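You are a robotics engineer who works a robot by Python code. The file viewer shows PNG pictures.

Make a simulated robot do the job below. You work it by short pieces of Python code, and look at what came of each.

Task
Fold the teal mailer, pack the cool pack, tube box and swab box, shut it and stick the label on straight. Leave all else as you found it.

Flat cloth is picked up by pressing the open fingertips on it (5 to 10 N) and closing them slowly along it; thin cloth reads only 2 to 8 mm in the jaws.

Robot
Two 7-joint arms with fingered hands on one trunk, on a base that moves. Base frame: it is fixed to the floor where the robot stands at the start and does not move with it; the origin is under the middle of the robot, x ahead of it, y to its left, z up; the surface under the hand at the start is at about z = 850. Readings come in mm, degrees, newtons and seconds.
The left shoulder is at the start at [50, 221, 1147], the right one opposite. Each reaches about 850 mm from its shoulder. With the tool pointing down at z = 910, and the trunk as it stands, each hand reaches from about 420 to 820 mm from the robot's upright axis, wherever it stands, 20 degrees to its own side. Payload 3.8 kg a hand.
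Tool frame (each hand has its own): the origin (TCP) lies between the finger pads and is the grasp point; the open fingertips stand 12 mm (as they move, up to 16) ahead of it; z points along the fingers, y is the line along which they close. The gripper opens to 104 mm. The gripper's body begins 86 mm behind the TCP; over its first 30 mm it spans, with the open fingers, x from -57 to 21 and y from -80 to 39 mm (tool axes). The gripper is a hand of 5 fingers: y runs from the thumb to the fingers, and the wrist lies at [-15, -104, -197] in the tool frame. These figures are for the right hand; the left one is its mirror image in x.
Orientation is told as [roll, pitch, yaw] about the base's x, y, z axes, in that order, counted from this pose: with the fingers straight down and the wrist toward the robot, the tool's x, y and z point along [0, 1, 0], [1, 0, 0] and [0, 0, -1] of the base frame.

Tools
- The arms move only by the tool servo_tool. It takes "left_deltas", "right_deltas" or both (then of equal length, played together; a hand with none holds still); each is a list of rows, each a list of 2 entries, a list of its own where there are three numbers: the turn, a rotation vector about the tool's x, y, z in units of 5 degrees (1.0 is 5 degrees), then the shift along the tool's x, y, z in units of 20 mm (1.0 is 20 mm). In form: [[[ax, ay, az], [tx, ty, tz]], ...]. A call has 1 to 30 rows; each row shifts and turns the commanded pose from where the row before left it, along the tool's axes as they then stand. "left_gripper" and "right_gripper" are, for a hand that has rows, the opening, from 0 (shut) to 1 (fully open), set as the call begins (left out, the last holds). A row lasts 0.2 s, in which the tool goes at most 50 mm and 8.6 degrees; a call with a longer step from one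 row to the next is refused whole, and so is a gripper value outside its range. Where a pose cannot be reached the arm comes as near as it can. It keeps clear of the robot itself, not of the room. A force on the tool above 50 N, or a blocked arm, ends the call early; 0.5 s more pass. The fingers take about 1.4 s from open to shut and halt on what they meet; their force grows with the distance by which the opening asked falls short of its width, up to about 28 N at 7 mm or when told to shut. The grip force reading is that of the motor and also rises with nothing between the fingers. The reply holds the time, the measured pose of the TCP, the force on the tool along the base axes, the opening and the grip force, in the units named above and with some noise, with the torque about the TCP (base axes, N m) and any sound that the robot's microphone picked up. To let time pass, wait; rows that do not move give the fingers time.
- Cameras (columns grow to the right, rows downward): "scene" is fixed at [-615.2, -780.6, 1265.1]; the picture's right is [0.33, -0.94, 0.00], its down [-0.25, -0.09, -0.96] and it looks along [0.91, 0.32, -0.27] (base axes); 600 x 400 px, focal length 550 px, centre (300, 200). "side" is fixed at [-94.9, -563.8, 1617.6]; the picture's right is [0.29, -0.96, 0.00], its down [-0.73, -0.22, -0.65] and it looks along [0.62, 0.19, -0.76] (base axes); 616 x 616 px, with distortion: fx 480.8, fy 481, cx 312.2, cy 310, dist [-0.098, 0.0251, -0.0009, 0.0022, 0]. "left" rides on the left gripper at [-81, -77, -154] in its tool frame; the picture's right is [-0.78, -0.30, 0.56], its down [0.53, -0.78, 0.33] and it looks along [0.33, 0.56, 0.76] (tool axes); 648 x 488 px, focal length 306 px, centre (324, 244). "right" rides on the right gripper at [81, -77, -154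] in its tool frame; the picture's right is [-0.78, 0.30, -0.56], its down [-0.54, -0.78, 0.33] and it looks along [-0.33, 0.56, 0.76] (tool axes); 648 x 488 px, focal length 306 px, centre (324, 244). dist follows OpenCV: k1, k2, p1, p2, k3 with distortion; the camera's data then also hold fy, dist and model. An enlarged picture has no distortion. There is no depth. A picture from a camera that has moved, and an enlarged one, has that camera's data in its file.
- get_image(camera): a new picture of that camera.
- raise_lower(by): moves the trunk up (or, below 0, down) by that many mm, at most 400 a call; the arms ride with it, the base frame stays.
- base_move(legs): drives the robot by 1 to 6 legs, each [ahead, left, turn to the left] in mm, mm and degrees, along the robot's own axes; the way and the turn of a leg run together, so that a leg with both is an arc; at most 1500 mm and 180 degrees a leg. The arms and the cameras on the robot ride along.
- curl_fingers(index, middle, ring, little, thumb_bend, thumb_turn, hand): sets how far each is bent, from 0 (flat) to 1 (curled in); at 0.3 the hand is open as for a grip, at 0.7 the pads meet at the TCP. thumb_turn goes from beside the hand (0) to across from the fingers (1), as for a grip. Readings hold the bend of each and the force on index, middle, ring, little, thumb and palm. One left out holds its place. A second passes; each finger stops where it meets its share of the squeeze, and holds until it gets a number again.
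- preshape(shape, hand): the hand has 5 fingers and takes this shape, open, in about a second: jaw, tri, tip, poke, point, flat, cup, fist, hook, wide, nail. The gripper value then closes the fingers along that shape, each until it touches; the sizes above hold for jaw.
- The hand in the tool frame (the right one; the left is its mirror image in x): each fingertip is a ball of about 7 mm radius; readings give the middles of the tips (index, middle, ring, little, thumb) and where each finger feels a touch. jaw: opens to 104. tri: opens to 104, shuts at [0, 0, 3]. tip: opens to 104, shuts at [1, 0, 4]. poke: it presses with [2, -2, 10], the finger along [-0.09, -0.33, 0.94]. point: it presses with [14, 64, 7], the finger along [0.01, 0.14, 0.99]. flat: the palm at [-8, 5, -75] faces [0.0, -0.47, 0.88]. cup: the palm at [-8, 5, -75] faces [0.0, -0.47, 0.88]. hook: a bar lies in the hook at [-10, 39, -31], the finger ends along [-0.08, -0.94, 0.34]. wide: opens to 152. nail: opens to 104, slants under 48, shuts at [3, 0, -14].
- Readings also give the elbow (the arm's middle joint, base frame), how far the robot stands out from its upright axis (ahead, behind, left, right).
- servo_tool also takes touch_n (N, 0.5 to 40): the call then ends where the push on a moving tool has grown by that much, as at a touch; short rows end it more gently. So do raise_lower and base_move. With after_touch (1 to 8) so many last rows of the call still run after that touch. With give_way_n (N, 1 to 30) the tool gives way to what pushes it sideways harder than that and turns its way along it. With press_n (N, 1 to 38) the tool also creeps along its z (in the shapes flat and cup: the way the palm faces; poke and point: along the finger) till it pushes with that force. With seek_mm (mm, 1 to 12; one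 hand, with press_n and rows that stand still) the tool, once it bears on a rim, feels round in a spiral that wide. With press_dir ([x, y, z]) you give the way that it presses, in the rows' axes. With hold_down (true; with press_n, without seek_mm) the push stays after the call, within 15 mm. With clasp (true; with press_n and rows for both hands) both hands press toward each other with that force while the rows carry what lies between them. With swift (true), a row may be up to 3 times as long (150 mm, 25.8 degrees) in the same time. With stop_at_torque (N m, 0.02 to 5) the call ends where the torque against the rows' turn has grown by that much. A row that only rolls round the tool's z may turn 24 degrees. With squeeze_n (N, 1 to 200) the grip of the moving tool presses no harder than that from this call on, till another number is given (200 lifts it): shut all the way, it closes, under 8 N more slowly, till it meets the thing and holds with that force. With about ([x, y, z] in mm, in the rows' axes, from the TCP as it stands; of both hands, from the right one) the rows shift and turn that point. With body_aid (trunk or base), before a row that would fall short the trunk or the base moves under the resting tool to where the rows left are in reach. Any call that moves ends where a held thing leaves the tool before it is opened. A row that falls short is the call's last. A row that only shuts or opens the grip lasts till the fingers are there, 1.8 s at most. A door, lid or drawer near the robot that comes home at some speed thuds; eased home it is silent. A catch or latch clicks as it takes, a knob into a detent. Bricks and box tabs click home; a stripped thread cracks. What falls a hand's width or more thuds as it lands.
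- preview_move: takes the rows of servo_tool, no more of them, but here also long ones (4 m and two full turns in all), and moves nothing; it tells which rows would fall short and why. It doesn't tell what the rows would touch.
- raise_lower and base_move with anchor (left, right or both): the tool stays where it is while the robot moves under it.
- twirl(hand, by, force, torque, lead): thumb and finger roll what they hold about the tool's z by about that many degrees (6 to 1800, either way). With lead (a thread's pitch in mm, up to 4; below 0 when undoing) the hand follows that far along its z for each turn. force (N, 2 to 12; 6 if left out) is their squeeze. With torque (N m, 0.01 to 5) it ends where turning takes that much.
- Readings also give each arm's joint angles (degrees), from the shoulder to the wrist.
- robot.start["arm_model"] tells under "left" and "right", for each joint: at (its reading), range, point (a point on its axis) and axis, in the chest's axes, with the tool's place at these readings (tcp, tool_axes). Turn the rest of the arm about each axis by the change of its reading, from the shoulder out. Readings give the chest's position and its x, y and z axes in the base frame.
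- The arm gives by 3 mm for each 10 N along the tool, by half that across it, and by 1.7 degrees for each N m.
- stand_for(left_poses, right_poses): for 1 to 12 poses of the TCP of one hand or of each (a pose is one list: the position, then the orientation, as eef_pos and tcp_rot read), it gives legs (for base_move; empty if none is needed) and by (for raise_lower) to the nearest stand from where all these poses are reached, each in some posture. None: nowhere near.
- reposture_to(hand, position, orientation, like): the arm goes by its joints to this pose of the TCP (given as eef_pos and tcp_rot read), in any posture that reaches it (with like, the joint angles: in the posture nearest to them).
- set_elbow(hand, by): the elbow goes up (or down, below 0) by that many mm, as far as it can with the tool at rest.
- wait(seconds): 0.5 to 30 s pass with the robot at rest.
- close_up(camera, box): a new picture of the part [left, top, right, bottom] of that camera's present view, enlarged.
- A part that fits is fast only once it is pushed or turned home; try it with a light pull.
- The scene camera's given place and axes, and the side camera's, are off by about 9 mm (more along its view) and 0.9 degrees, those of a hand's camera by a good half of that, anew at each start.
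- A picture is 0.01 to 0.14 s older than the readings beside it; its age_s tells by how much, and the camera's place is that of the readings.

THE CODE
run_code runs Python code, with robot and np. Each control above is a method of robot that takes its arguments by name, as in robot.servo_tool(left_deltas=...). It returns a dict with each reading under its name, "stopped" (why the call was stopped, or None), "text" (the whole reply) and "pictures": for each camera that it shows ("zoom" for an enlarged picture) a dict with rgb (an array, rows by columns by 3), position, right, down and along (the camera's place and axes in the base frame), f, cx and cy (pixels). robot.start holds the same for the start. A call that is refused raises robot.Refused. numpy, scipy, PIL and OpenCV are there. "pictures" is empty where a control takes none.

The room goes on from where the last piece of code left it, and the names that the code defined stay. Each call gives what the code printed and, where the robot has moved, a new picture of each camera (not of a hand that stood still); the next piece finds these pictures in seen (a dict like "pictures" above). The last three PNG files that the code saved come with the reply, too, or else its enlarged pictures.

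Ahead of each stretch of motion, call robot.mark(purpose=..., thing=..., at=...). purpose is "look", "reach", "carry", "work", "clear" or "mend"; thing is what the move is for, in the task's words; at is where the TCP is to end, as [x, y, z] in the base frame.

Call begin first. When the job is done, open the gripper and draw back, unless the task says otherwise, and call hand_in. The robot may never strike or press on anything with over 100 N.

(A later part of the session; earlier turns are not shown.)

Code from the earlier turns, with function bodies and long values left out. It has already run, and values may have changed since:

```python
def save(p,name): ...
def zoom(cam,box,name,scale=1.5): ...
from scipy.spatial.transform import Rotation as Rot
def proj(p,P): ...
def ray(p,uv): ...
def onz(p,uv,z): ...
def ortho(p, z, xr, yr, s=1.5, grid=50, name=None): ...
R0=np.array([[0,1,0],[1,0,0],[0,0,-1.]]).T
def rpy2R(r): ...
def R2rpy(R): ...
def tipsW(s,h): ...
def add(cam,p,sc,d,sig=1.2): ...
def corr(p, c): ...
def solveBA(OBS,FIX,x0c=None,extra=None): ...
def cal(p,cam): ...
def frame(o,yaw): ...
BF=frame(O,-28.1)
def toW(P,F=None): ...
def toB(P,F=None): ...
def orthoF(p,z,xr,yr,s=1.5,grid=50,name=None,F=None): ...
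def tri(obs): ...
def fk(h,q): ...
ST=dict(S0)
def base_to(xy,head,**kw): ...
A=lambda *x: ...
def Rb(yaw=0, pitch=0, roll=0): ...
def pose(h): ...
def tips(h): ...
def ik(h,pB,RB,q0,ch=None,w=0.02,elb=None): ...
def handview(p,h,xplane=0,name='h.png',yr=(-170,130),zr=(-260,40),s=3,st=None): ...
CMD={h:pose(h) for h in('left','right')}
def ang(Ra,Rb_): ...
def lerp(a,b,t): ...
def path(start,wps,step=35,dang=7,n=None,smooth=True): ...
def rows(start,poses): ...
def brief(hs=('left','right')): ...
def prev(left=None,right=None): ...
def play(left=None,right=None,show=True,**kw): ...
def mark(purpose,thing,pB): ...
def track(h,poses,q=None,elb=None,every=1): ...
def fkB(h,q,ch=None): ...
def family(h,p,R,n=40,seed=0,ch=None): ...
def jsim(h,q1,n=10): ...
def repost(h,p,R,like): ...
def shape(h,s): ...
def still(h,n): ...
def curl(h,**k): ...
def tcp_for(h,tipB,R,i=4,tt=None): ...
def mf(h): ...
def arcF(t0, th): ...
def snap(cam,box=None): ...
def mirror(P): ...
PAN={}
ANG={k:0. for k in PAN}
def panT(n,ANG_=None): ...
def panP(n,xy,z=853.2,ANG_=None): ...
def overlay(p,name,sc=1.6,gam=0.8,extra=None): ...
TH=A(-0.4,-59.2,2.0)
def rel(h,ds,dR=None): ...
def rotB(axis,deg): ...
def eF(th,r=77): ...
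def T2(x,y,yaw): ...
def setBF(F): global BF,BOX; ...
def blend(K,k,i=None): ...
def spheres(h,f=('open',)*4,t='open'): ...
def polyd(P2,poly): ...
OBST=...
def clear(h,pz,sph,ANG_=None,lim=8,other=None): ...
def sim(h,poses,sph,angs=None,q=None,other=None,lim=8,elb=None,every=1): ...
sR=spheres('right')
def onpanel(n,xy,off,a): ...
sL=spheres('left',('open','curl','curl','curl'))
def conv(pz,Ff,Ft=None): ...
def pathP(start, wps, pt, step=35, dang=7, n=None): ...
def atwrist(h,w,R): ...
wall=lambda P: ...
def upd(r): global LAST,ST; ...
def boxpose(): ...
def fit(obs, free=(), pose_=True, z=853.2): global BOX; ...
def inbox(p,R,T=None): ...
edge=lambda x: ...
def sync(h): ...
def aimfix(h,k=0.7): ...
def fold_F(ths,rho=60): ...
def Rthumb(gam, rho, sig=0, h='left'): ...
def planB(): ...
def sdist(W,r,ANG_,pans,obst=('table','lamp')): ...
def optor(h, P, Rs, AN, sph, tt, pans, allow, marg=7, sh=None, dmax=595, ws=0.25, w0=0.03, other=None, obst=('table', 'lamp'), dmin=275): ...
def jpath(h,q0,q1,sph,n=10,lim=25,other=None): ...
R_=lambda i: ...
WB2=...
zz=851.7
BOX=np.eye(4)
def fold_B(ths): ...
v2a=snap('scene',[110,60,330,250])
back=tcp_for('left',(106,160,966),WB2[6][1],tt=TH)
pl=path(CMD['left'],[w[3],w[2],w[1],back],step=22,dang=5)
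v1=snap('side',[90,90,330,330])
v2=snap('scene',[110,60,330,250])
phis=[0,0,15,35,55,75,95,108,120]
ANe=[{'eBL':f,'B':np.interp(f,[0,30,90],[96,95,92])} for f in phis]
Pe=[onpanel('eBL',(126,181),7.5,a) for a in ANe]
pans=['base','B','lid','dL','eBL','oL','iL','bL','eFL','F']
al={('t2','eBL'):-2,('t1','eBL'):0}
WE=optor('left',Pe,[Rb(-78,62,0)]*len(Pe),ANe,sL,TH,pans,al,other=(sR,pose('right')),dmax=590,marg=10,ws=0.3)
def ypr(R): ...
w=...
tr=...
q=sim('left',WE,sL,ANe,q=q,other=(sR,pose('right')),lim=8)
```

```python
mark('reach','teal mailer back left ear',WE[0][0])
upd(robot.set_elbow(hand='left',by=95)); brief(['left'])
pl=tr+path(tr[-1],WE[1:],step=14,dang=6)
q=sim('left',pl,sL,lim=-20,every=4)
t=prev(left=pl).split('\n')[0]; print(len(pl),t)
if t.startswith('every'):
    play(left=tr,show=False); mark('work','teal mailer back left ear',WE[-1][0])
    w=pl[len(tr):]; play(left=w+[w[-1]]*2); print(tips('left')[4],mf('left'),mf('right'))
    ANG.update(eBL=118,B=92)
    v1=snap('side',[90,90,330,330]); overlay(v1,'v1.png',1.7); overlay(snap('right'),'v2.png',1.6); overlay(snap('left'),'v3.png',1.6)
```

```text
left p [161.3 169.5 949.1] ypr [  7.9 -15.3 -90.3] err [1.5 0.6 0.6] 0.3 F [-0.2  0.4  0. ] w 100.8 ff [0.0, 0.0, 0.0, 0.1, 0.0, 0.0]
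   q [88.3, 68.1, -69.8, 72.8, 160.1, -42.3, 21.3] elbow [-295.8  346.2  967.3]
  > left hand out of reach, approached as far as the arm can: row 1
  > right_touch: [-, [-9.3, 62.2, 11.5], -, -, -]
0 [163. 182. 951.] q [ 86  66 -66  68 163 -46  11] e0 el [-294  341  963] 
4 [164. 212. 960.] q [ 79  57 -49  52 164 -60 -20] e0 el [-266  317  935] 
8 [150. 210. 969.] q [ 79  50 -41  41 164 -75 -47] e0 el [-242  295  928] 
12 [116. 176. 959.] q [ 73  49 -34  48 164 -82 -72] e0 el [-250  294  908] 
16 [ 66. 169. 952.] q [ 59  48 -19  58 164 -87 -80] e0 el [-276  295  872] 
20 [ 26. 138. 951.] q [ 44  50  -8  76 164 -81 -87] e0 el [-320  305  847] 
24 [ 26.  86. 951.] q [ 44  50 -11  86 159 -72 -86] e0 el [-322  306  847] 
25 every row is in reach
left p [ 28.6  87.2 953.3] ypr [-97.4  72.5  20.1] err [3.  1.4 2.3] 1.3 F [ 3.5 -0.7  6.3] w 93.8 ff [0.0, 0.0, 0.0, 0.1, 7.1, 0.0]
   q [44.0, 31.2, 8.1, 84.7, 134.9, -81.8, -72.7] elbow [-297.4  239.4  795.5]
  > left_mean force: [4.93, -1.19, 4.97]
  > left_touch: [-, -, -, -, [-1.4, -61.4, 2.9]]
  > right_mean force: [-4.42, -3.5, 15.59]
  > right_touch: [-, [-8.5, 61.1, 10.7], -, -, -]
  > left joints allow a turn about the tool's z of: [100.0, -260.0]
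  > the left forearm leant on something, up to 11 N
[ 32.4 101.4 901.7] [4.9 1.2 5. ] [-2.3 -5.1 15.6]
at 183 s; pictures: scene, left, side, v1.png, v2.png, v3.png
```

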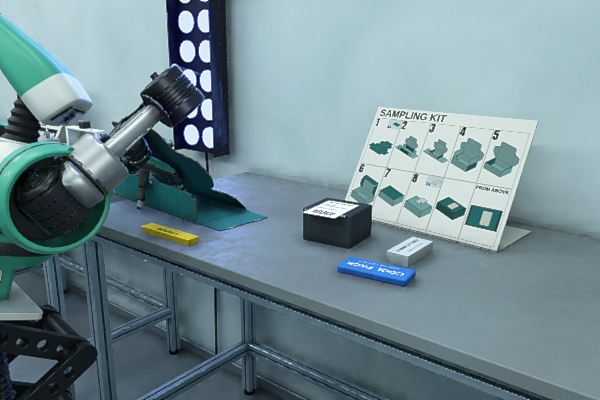

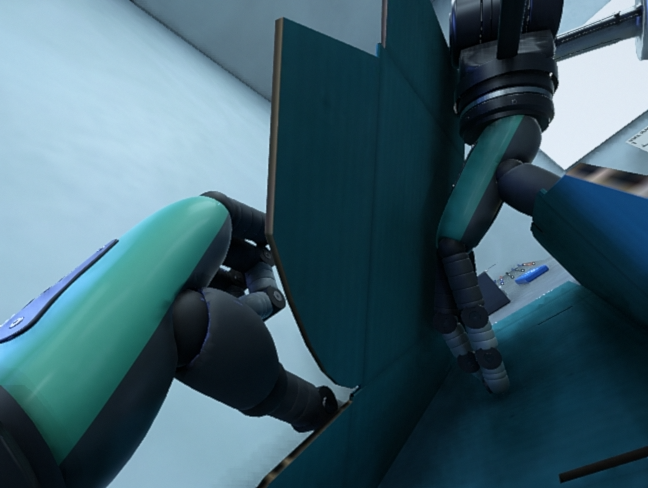

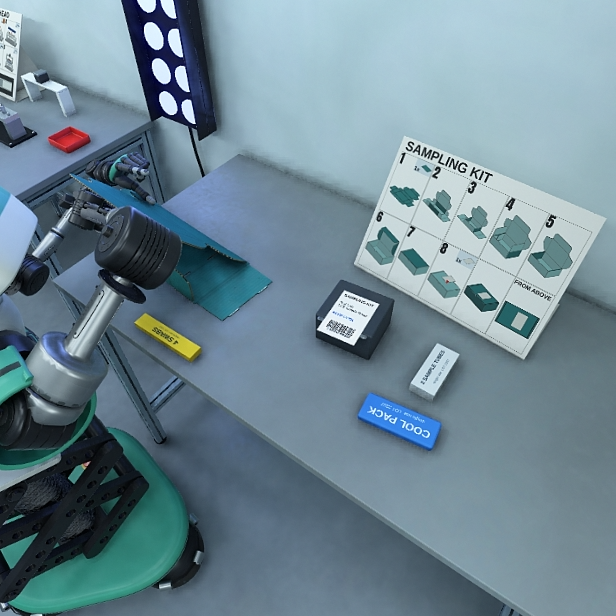

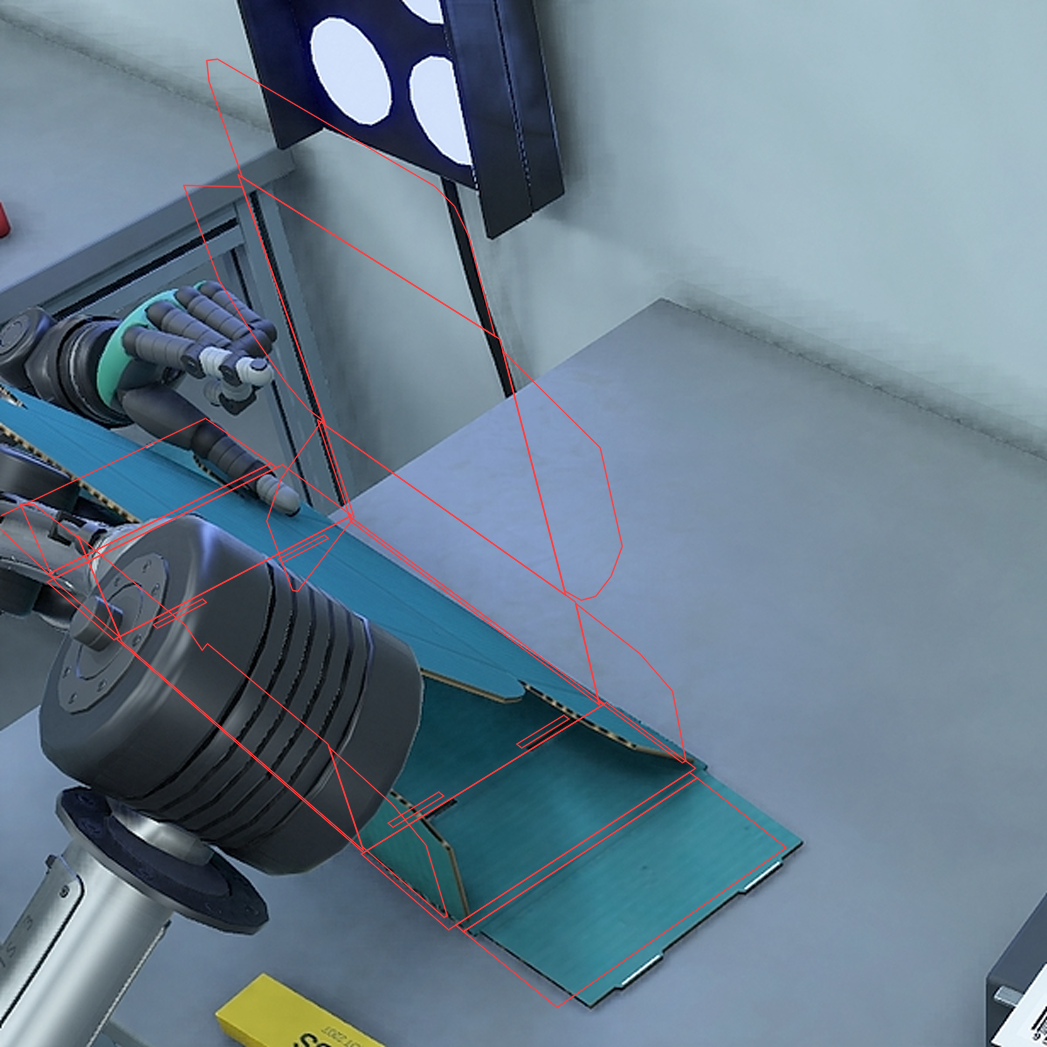

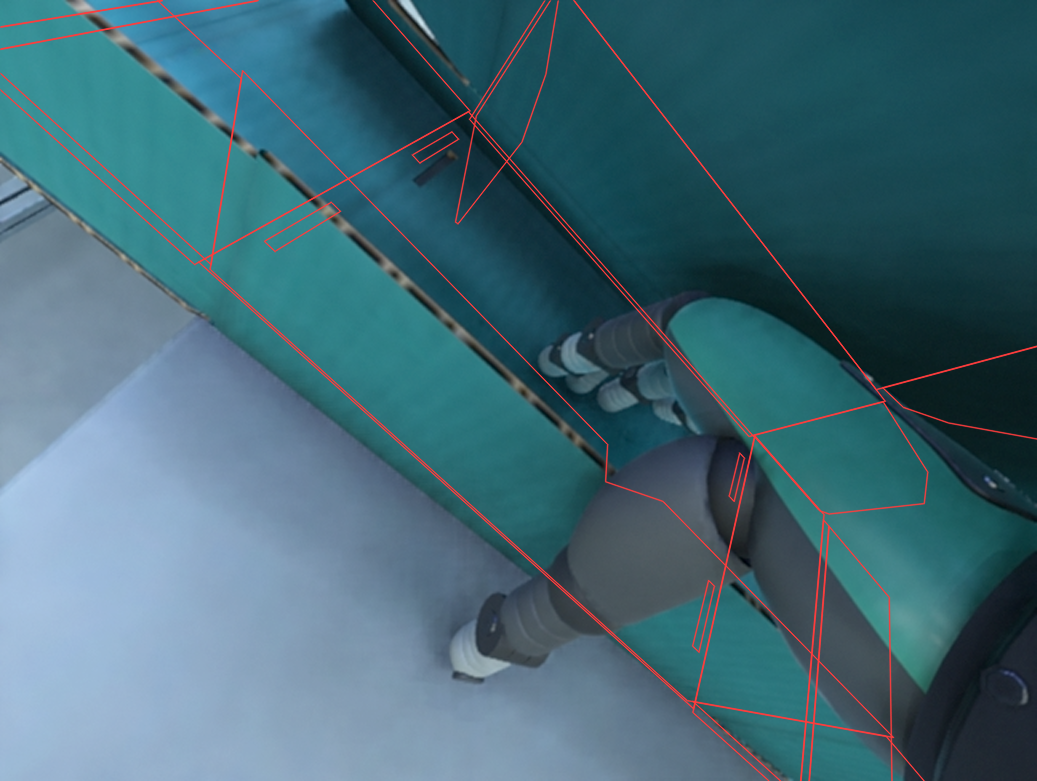

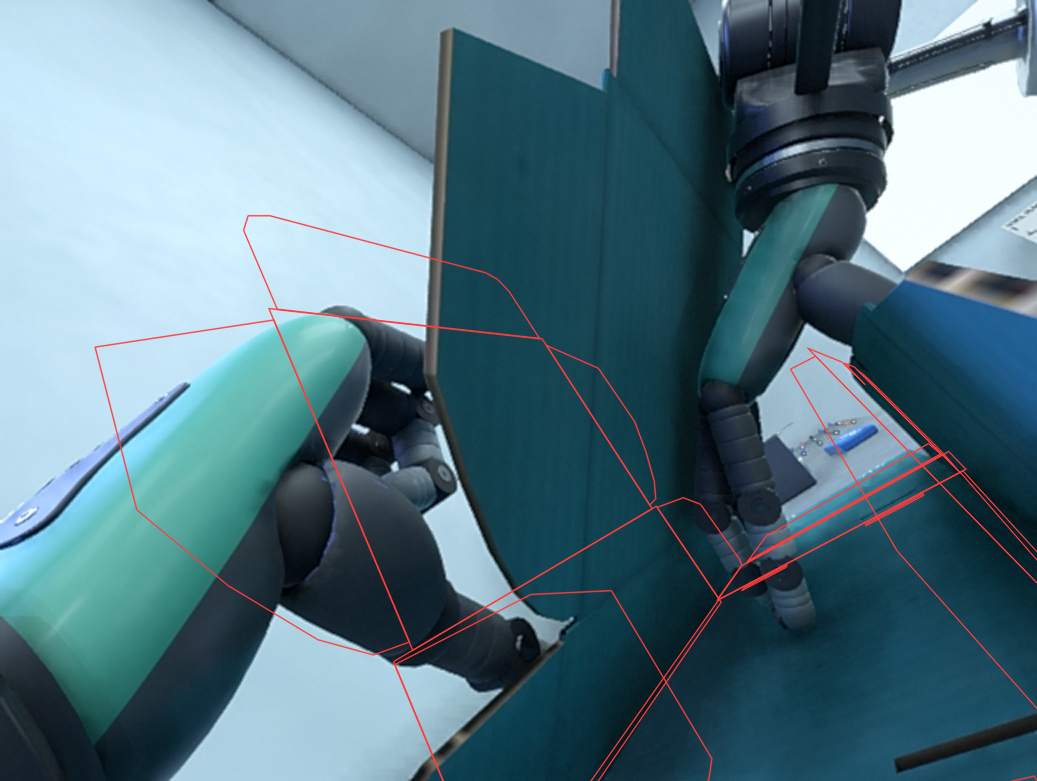

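```python
ANG.update(eBL=0,B=135,lid=0,dL=0)
fit([(v1,1.7,{('iR',-77,-286):(591,1005),('iR',77,-286):(802,842),('base',-26.6,-119.7):(456,801),('oR',83.5,-204.5):(707,767)})])
print(fkB('left',ST['left_joint angles'])[2])
v4=snap('side',[20,140,220,340]); overlay(v4,'v1.png',1.7); v2=snap('scene',[90,110,290,250]); overlay(v2,'v2.png',2); overlay(snap('right'),'v3.png',1.6)
```

```text
box [-4.9 -8.3  3.1] {} res px [-2.  3.  3. -2. -2. -0.  1. -2.]
[[-436.1   18.  1007.6]
 [-435.    87.  1007.6]
 [-401.8  131.9  940. ]
 [-298.9  239.8  797.1]
 [-196.3  270.7  817.3]
 [   3.   305.   911.4]
 [  11.5  254.2  930.5]]
at 187 s; pictures: v1.png, v2.png, v3.png
```

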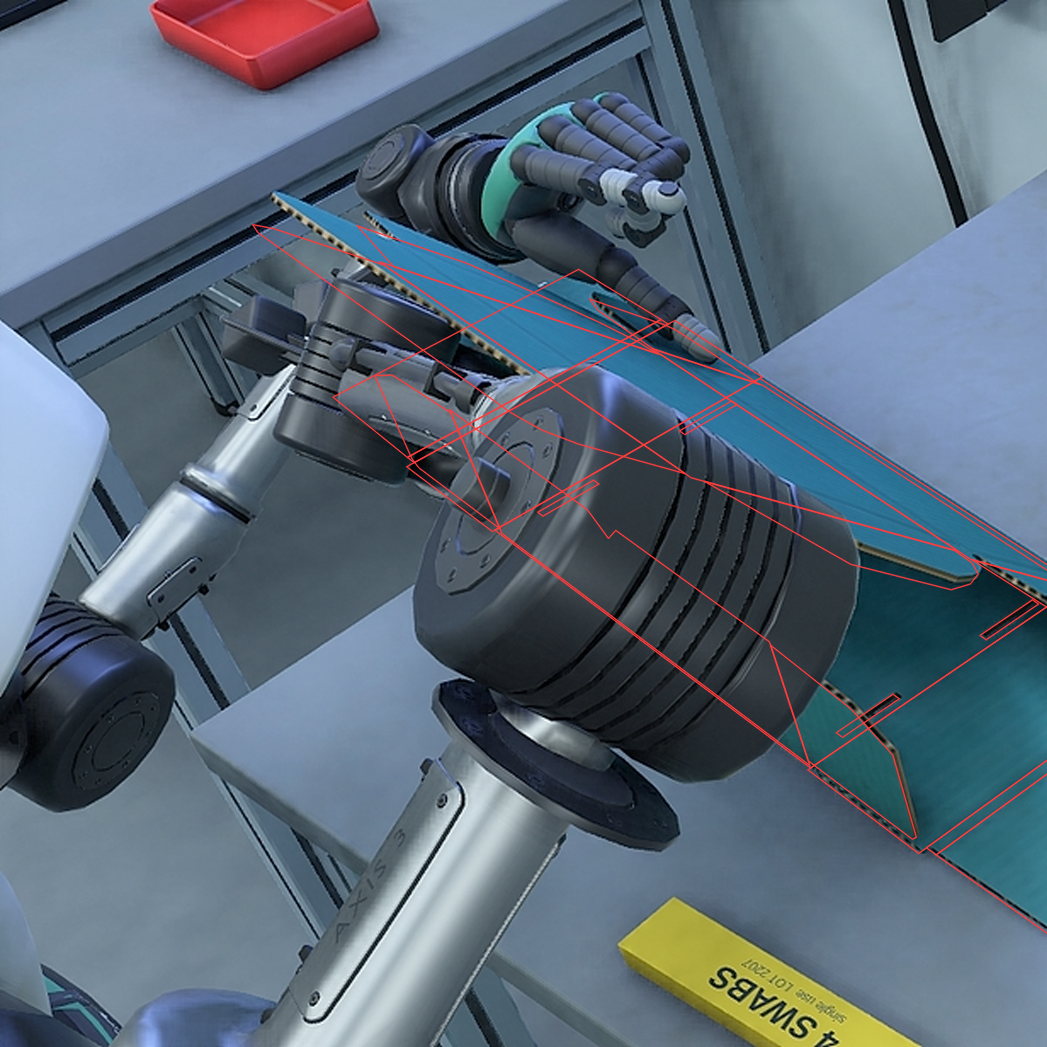

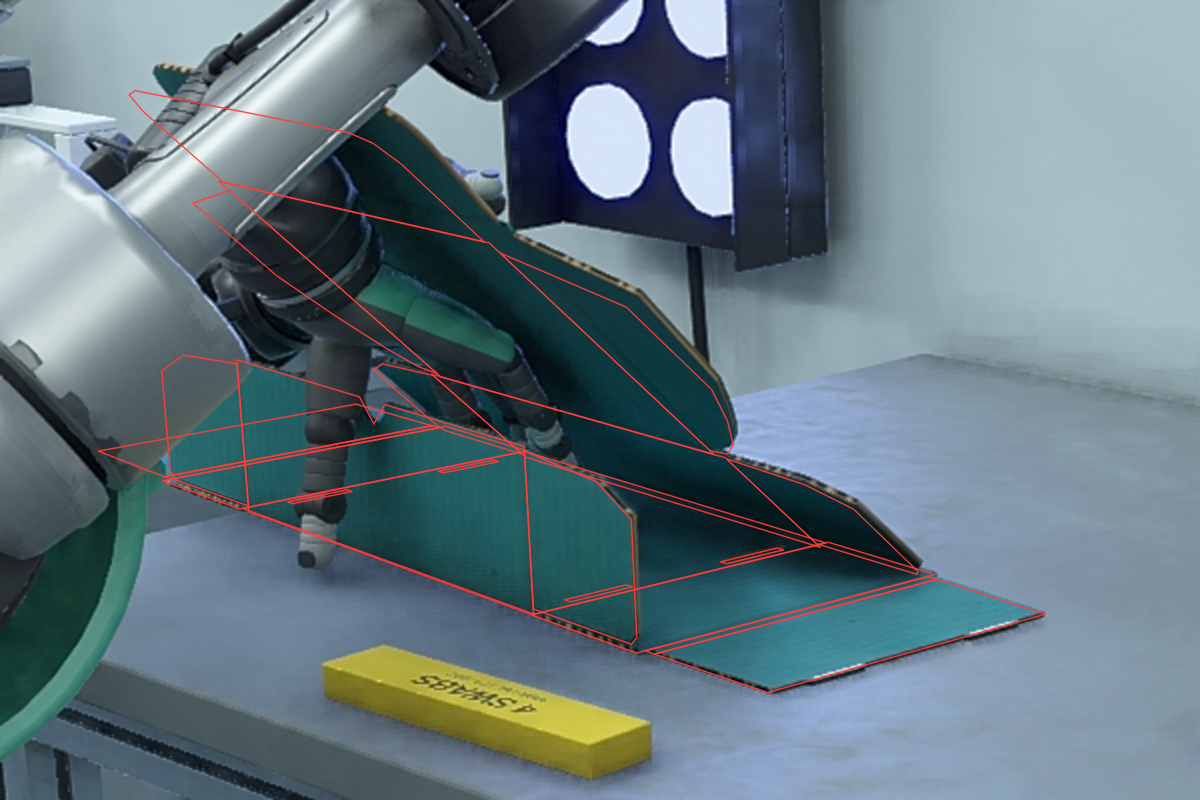

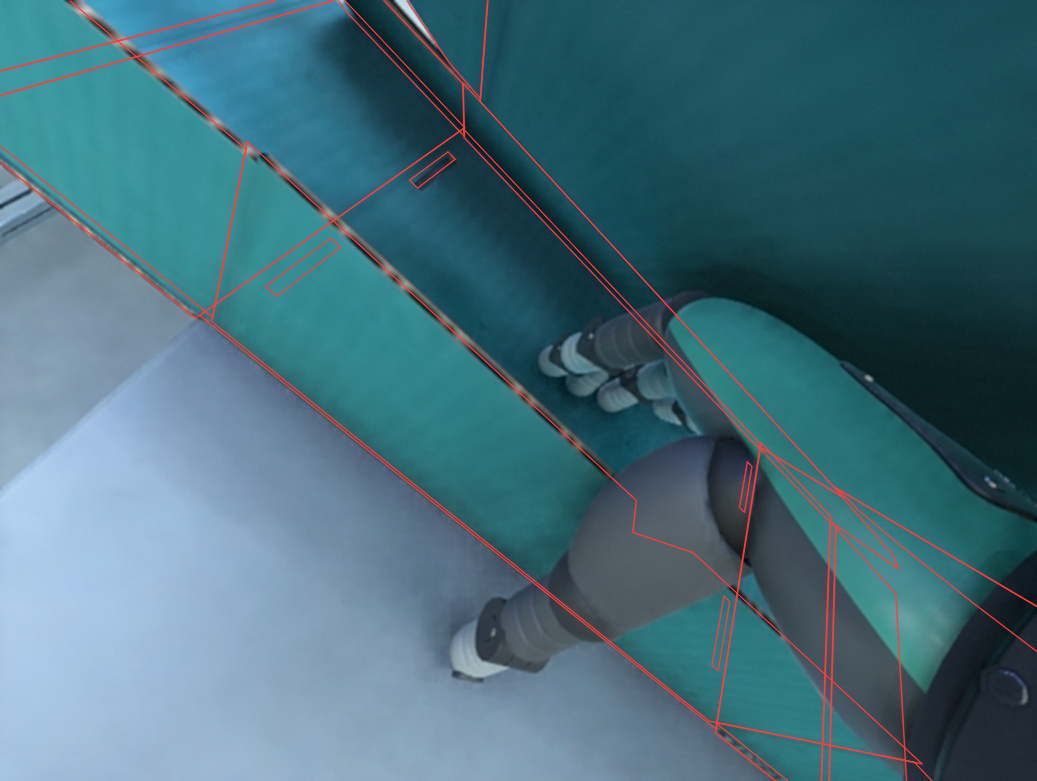

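```python
setBF(BF@BOX); BOX=np.eye(4)
def armclear(pts,a,lim=20):
    S=[];r=[];N=[]
    for n,p0,p1,r0,r1 in(('elbow',pts[3],pts[3],62,62),('upper',pts[2],pts[3],40,40),('fore',pts[3],pts[4],42,34),('fore',pts[4],pts[5],34,30)):
        for s in np.linspace(0,1,14): S.append(p0+(p1-p0)*s); r.append(r0+(r1-r0)*s); N.append(n)
    D=sdist(np.array(S),np.array(r),a,list(PAN),tuple(OBST)); return ' '.join(f"{N[d.argmin()].upper()}~{k}:{d.min():.0f}" for k,d in D.items() if d.min()<lim)
def sim(h,poses,sph,angs=None,q=None,other=None,lim=8,elb=None,every=1):
    q=np.array(ST[h+'_joint angles']) if q is None else q
    for i,pz in enumerate(poses):
        q,e,pts=ik(h,pz[0],pz[1],q,elb=elb); a=dict(ANG); a.update(angs[i] if angs else {})
        if i%every==0 or i==len(poses)-1: print(i,np.round(pz[0]),'q',np.round(q).astype(int),'e%.0f'%e,'el',np.round(pts[3]).astype(int),clear(h,pz,sph,a,lim,other),armclear(pts,a,25))
    return q
p,R=pose('left'); t0=tips('left')[4]; print(t0,ypr(R))
CMD['left']=(p-A(2,0.5,2),R)
Rh=Rthumb(5,15,15)
rr=lambda t:lerp((p,R),(p,Rh),t)[1]
wp=[tcp_for('left',(58,112,915),rr(0.08),tt=TH),tcp_for('left',(85,130,922),rr(0.25),tt=TH),tcp_for('left',(103,160,932),rr(0.5),tt=TH),tcp_for('left',(105,200,950),rr(0.85),tt=TH),tcp_for('left',(95,205,965),Rh,tt=TH)]
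sim('left',wp,sL,[{'B':b} for b in(115,98,98,98,98)],lim=10)
pl=path(CMD['left'],wp,step=22,dang=7); print(len(pl),prev(left=pl).split('\n')[0])
```

```text
[ 43.3 107.5 901.7] [-100.6   72.5   20.1]
0 [ 64.  99. 972.] q [ 47  32   7  83 134 -76 -65] e0 el [-271  268  806] t1~B-:2 t2~B-:-3 t1~lid-:9 t2~lid-:-1 t1~eBL-:-2 t2~eBL-:-3 t0~dL-:-1 t1~dL-:-4 t2~dL-:-3 palm~dL-:2 FORE~iL:-8
1 [108. 122. 976.] q [ 49  36   4  80 132 -65 -51] e0 el [-268  280  819] t2~B-:6 t1~eBL-:3 t2~eBL-:3 t1~dL-:7 t2~dL-:8 FORE~iL:4
2 [147. 163. 971.] q [ 47  45  -1  81 128 -50 -24] e0 el [-284  316  842]  
3 [161. 219. 955.] q [ 48  66 -14  85 117 -38  27] e0 el [-319  376  914]  
4 [148. 229. 955.] q [ 51  74 -20  90 109 -41  53] e0 el [-334  392  949]  
17 every row is in reach
at 189 s; pictures: scene, right, side
```

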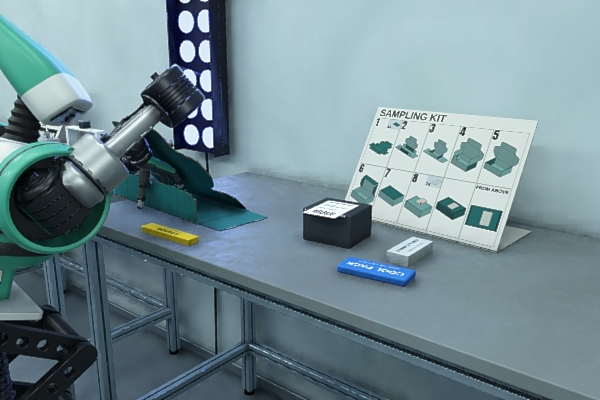

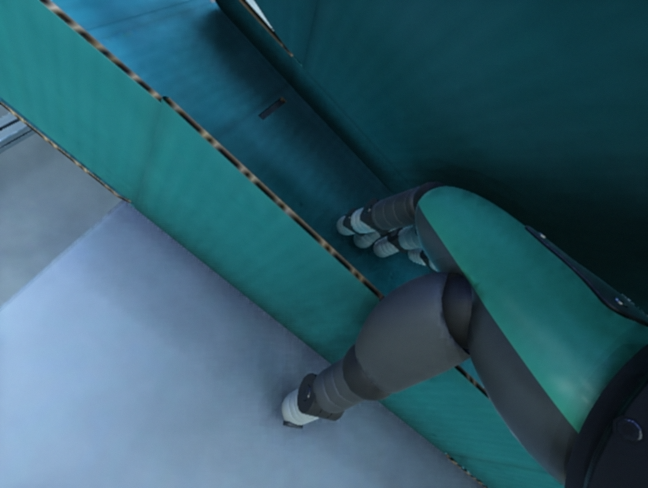

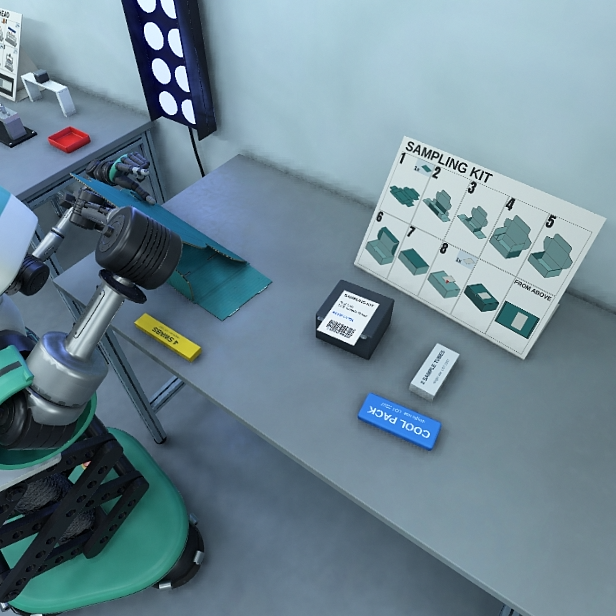

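```python
wp[0]=tcp_for('left',(58,124,917),rr(0.08),tt=TH); wp[1]=tcp_for('left',(85,145,926),rr(0.25),tt=TH); wp[2]=tcp_for('left',(102,172,936),rr(0.5),tt=TH)
pl=path(CMD['left'],wp,step=22,dang=7)
mark('mend','teal mailer back wall',wp[-1][0])
play(left=pl); print(tips('left')[4],tips('right'))
ANG.update(B=97,lid=0,dL=2)
v1=snap('side',[90,90,330,330]); overlay(v1,'v1.png',1.7); v2=snap('scene',[110,60,330,250]); overlay(v2,'v2.png',2); overlay(snap('right'),'v3.png',1.6)
```

```text
left p [148.9 227.8 951.4] ypr [ 22.8 -11.  -71.4] err [ 0.9 -1.6 -3.2] 0.7 F [0.6 0.5 0.3] w 95.1 ff [0.1, 0.0, 0.1, 0.1, 0.0, 0.0]
   q [54.8, 76.2, -24.8, 89.7, 111.6, -39.9, 52.9] elbow [-331.8  396.8  955.5]
  > right_touch: [-, [-8.8, 61.7, 10.4], -, -, -]
  > left joints allow a turn about the tool's z of: [100.0, -100.0]
  > the left forearm leant on something, up to 13 N
[ 95.4 205.7 961.6] [[  -0.4   23.5  861.2]
 [   2.1    7.2  861.3]
 [   5.4   -9.5  865.1]
 [   6.3  -24.1  884.7]
 [-115.9   -3.1  862.2]]
at 195 s; pictures: scene, left, side, v1.png, v2.png, v3.png
```

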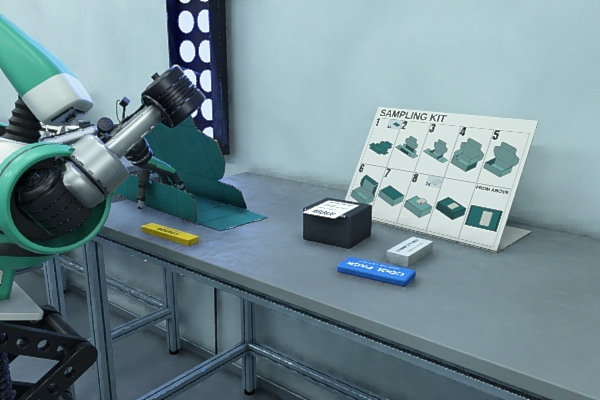

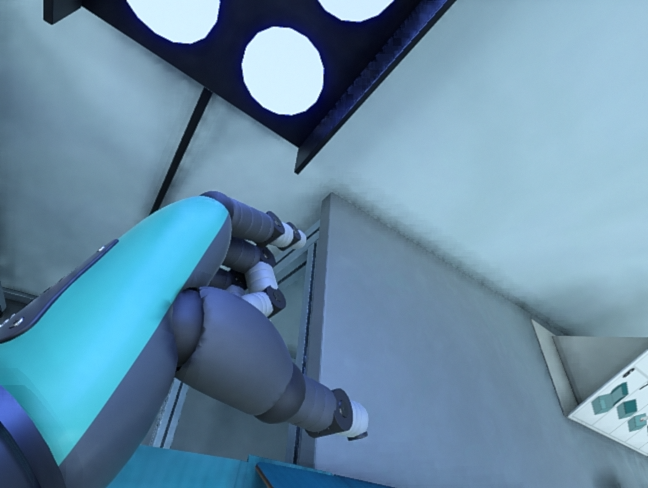

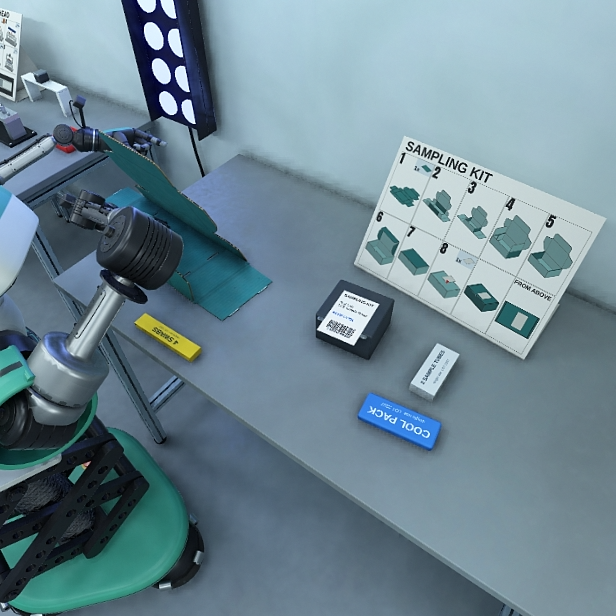

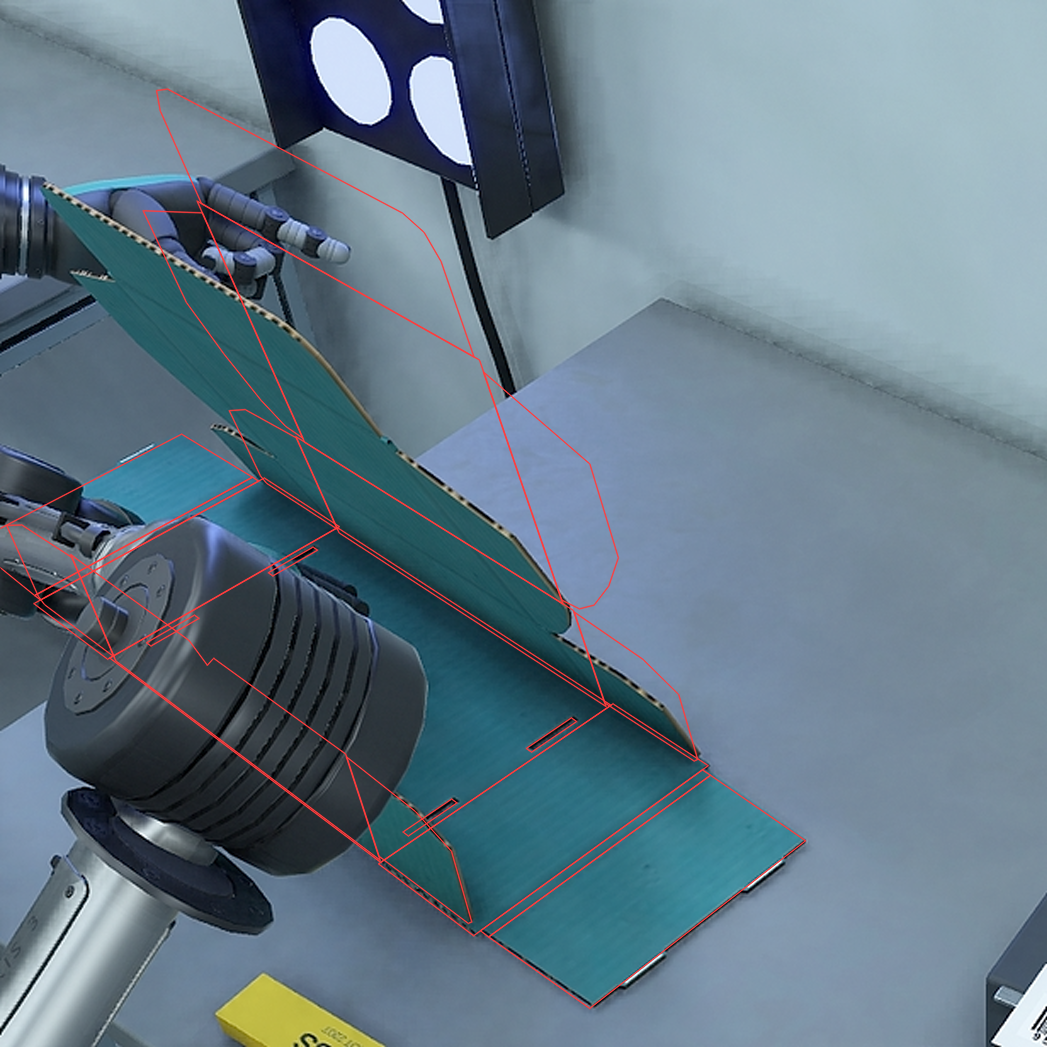

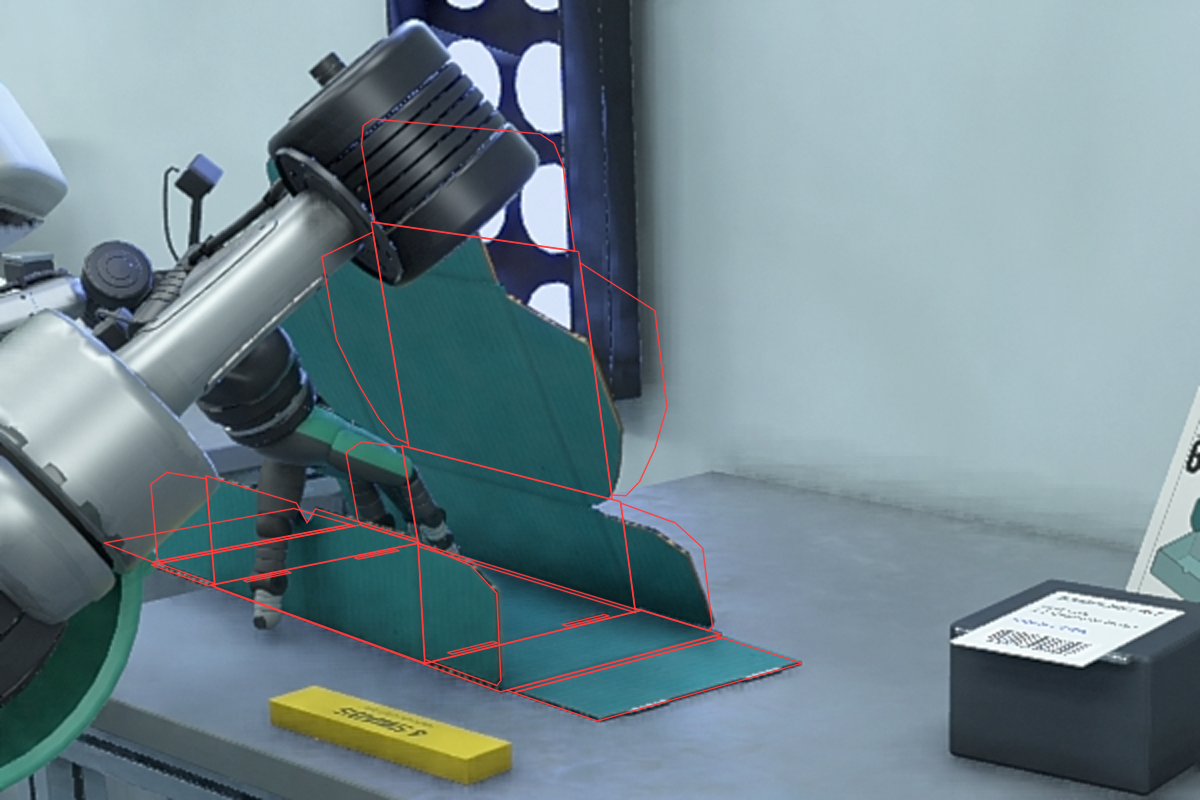

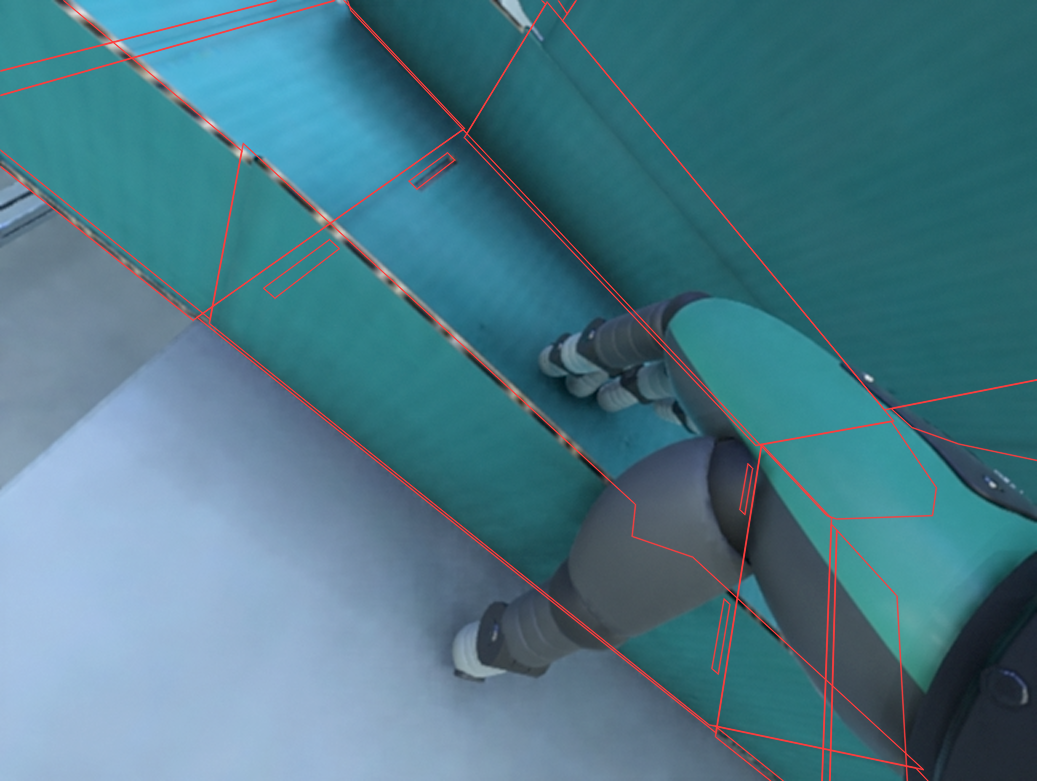

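```python
fit([(v1,1.7,{('lid',319,-115,zz):(388,440),('dR',289,-183,zz):(512,534),('dL',289,183,zz):(72,273),('eBR',141,-201,zz):(664,703),('eBL',141,201,zz):(212,427)}),(v2,2,{('lid',319,-115,zz):(500,283),('dR',289,-183,zz):(585,339),('eBR',141,-201,zz):(689,553)})],['B','lid','dL'],pose_=False)
sync('left'); a0=dict(ANG); ANG.update(lid=0,dL=0)
Rp=Rthumb(0,15,12)
def pushB(ths): return [tcp_for('left',onpanel('dL',(205,136),-7.5,{'B':t}),Rp,tt=TH) for t in ths]
ths=[121,112,100,88,75,62,52]
w=pushB(ths); e0=(w[0][0]+[0,66,0],Rp)
sim('left',[e0]+w,sL,[{'B':113}]*2+[{'B':t} for t in ths[1:]],other=(sR,pose('right')),lim=9)
pl=path(CMD['left'],[e0]+w,step=22,dang=7); print(len(pl),prev(left=pl).split('\n')[0])
```

```text
box [0. 0. 0.] {'B': np.float64(109.6), 'lid': np.float64(3.6), 'dL': np.float64(3.2)} res px [ 1.  1.  1.  1. -2. -2. -0.  6.  3. -5.  1.  2.  3.  2. -0.  2.]
0 [ 67. 221. 942.] q [ 65  99 -53 104 156 -29  22] e0 el [-407  410 1035]  
1 [ 67. 155. 942.] q [ 60  96 -45 113 138 -20  41] e0 el [-394  410 1029] r2~eBL-:9 l2~eBL-:5 l3~eBL+:8 
2 [ 84. 155. 952.] q [ 61  92 -42 109 129 -24  49] e0 el [-379  409 1013] t0~dL+:3 t1~dL+:-7 t2~dL+:-5 
3 [108. 155. 960.] q [ 65  85 -42 104 121 -29  55] e0 el [-355  404  991] t0~dL+:3 t1~dL+:-6 t2~dL+:-4 
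4 [134. 155. 963.] q [ 69  78 -43  98 115 -33  57] e0 el [-330  395  974] t0~dL+:4 t1~dL+:-4 t2~dL+:-3 
5 [161. 155. 961.] q [ 72  72 -44  91 112 -36  56] e0 el [-303  382  959] t0~dL+:5 t1~dL+:-3 t2~dL+:-2 
6 [188. 155. 952.] q [ 75  66 -45  84 111 -38  53] e0 el [-279  367  948] t0~dL+:6 t1~dL+:-2 t2~dL+:-2 
7 [207. 155. 942.] q [ 76  62 -45  78 111 -39  50] e0 el [-262  355  941] t0~dL+:8 t1~dL+:-1 t2~dL+:-2 
14 every row is in reach
at 197 s; pictures: scene, side
```

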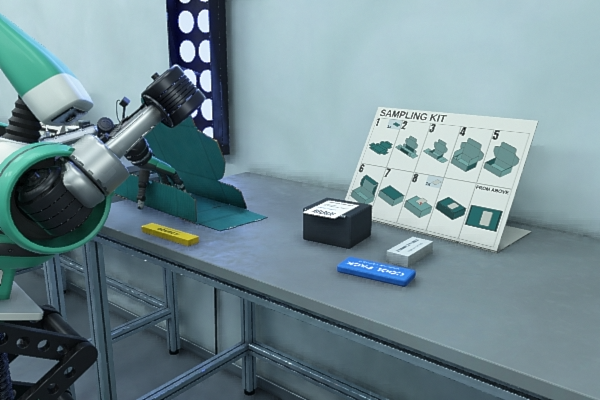

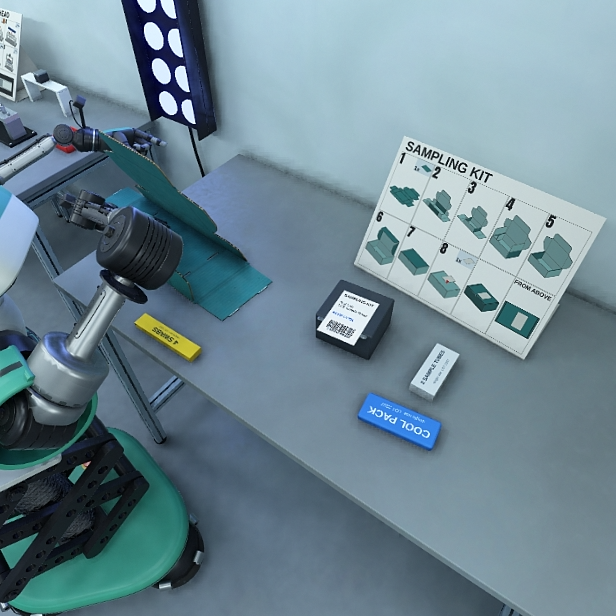

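```python
p=snap('scene',[110,60,330,250]); overlay(p,'a.png',1.6)
p=snap('side',[60,60,360,360]); overlay(p,'b.png',1.5)
p=snap('left'); overlay(p,'c.png',1.5)
print(len(pl)); 
for q in pl: print(np.round(q[0]),np.round(ypr(q[1])), np.round(q[0]+q[1]@TH))
```

```text
14
[128. 226. 949.] [ 21. -11. -72.] [ 74. 203. 960.]
[107. 224. 947.] [ 20. -11. -73.] [ 53. 203. 958.]
[ 86. 223. 944.] [ 18. -11. -74.] [ 31. 202. 955.]
[ 67. 219. 942.] [ 17. -11. -74.] [ 12. 200. 953.]
[ 67. 198. 942.] [ 17. -11. -74.] [ 12. 179. 953.]
[ 67. 177. 942.] [ 17. -11. -74.] [ 12. 157. 953.]
[ 67. 155. 942.] [ 17. -11. -74.] [ 12. 136. 953.]
[ 85. 155. 952.] [ 17. -11. -74.] [ 31. 136. 963.]
[105. 155. 959.] [ 17. -11. -74.] [ 50. 136. 971.]
[126. 155. 963.] [ 17. -11. -74.] [ 71. 136. 974.]
[147. 155. 962.] [ 17. -11. -74.] [ 92. 136. 974.]
[168. 155. 959.] [ 17. -11. -74.] [113. 136. 970.]
[188. 155. 952.] [ 17. -11. -74.] [133. 136. 964.]
[207. 155. 942.] [ 17. -11. -74.] [152. 136. 953.]
at 200 s; pictures: a.png, b.png, c.png
```

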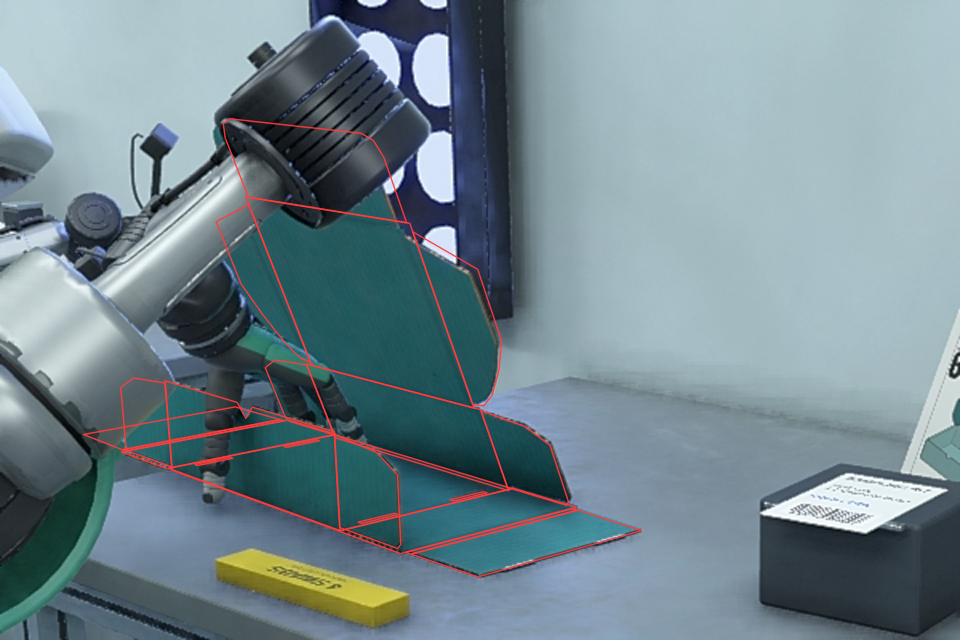

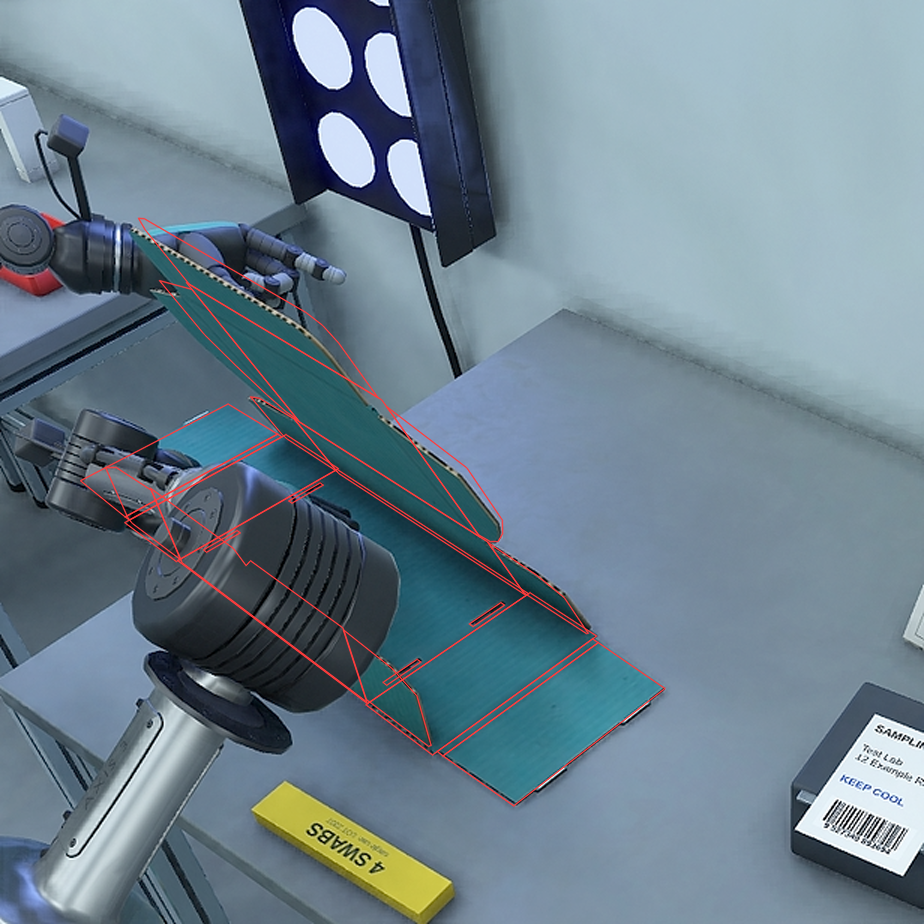

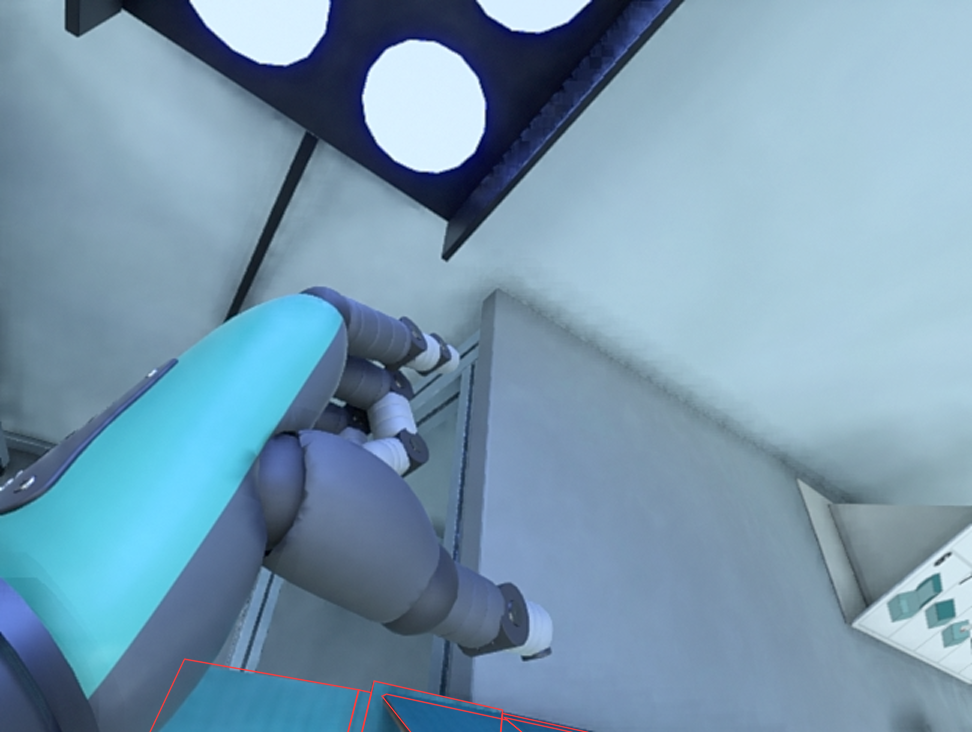

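```python
mark('mend','mailer back wall',pl[-1][0])
r=play(left=pl+[pl[-1]]*2)
p=snap('side',[90,60,390,360]); 
a1=dict(ANG); ANG['B']=52; overlay(p,'a.png',1.5); 
back=path(CMD['left'],pushB([62,75,88,97]),step=25)
r=play(left=back)
ANG['B']=88
p=snap('side',[90,60,390,360]); overlay(p,'b.png',1.5)
p2=snap('scene',[110,60,330,250]); overlay(p2,'c.png',1.6)
```

```text
left p [206.8 156.9 943.5] ypr [ 16.9 -11.3 -74.4] err [0.1 1.8 1.7] 0.3 F [-0.7 -0.1  0.4] w 91.9 ff [0.0, 0.0, 0.0, 0.0, 0.5, 0.1]
   q [68.3, 56.0, -29.6, 77.7, 100.1, -46.5, 52.1] elbow [-256.8  342.7  912.2]
  > left_mean force: [-0.54, 0.11, 0.1]
  > left_touch: [-, -, -, -, [1.9, -50.4, 3.9]]
  > right_mean force: [-1.69, -1.17, 17.89]
  > right_touch: [-, [-9.6, 62.4, 11.3], -, -, -]
  > left joints allow a turn about the tool's z of: [80.0, -80.0]
left p [113.  157.6 961.1] ypr [ 17.  -11.4 -74.3] err [-1.5  2.4 -0.4] 0.3 F [0.9 0.1 0.9] w 96.2 ff [0.0, 0.0, 0.0, 0.1, 0.0, 0.1]
   q [45.9, 78.5, -18.2, 102.4, 111.3, -35.3, 59.3] elbow [-346.6  397.5  958.4]
  > right_touch: [-, [-8.7, 61.9, 10.8], -, -, -]
  > left joints allow a turn about the tool's z of: [130.0, -120.0]
at 207 s; pictures: scene, left, side, a.png, b.png, c.png
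```

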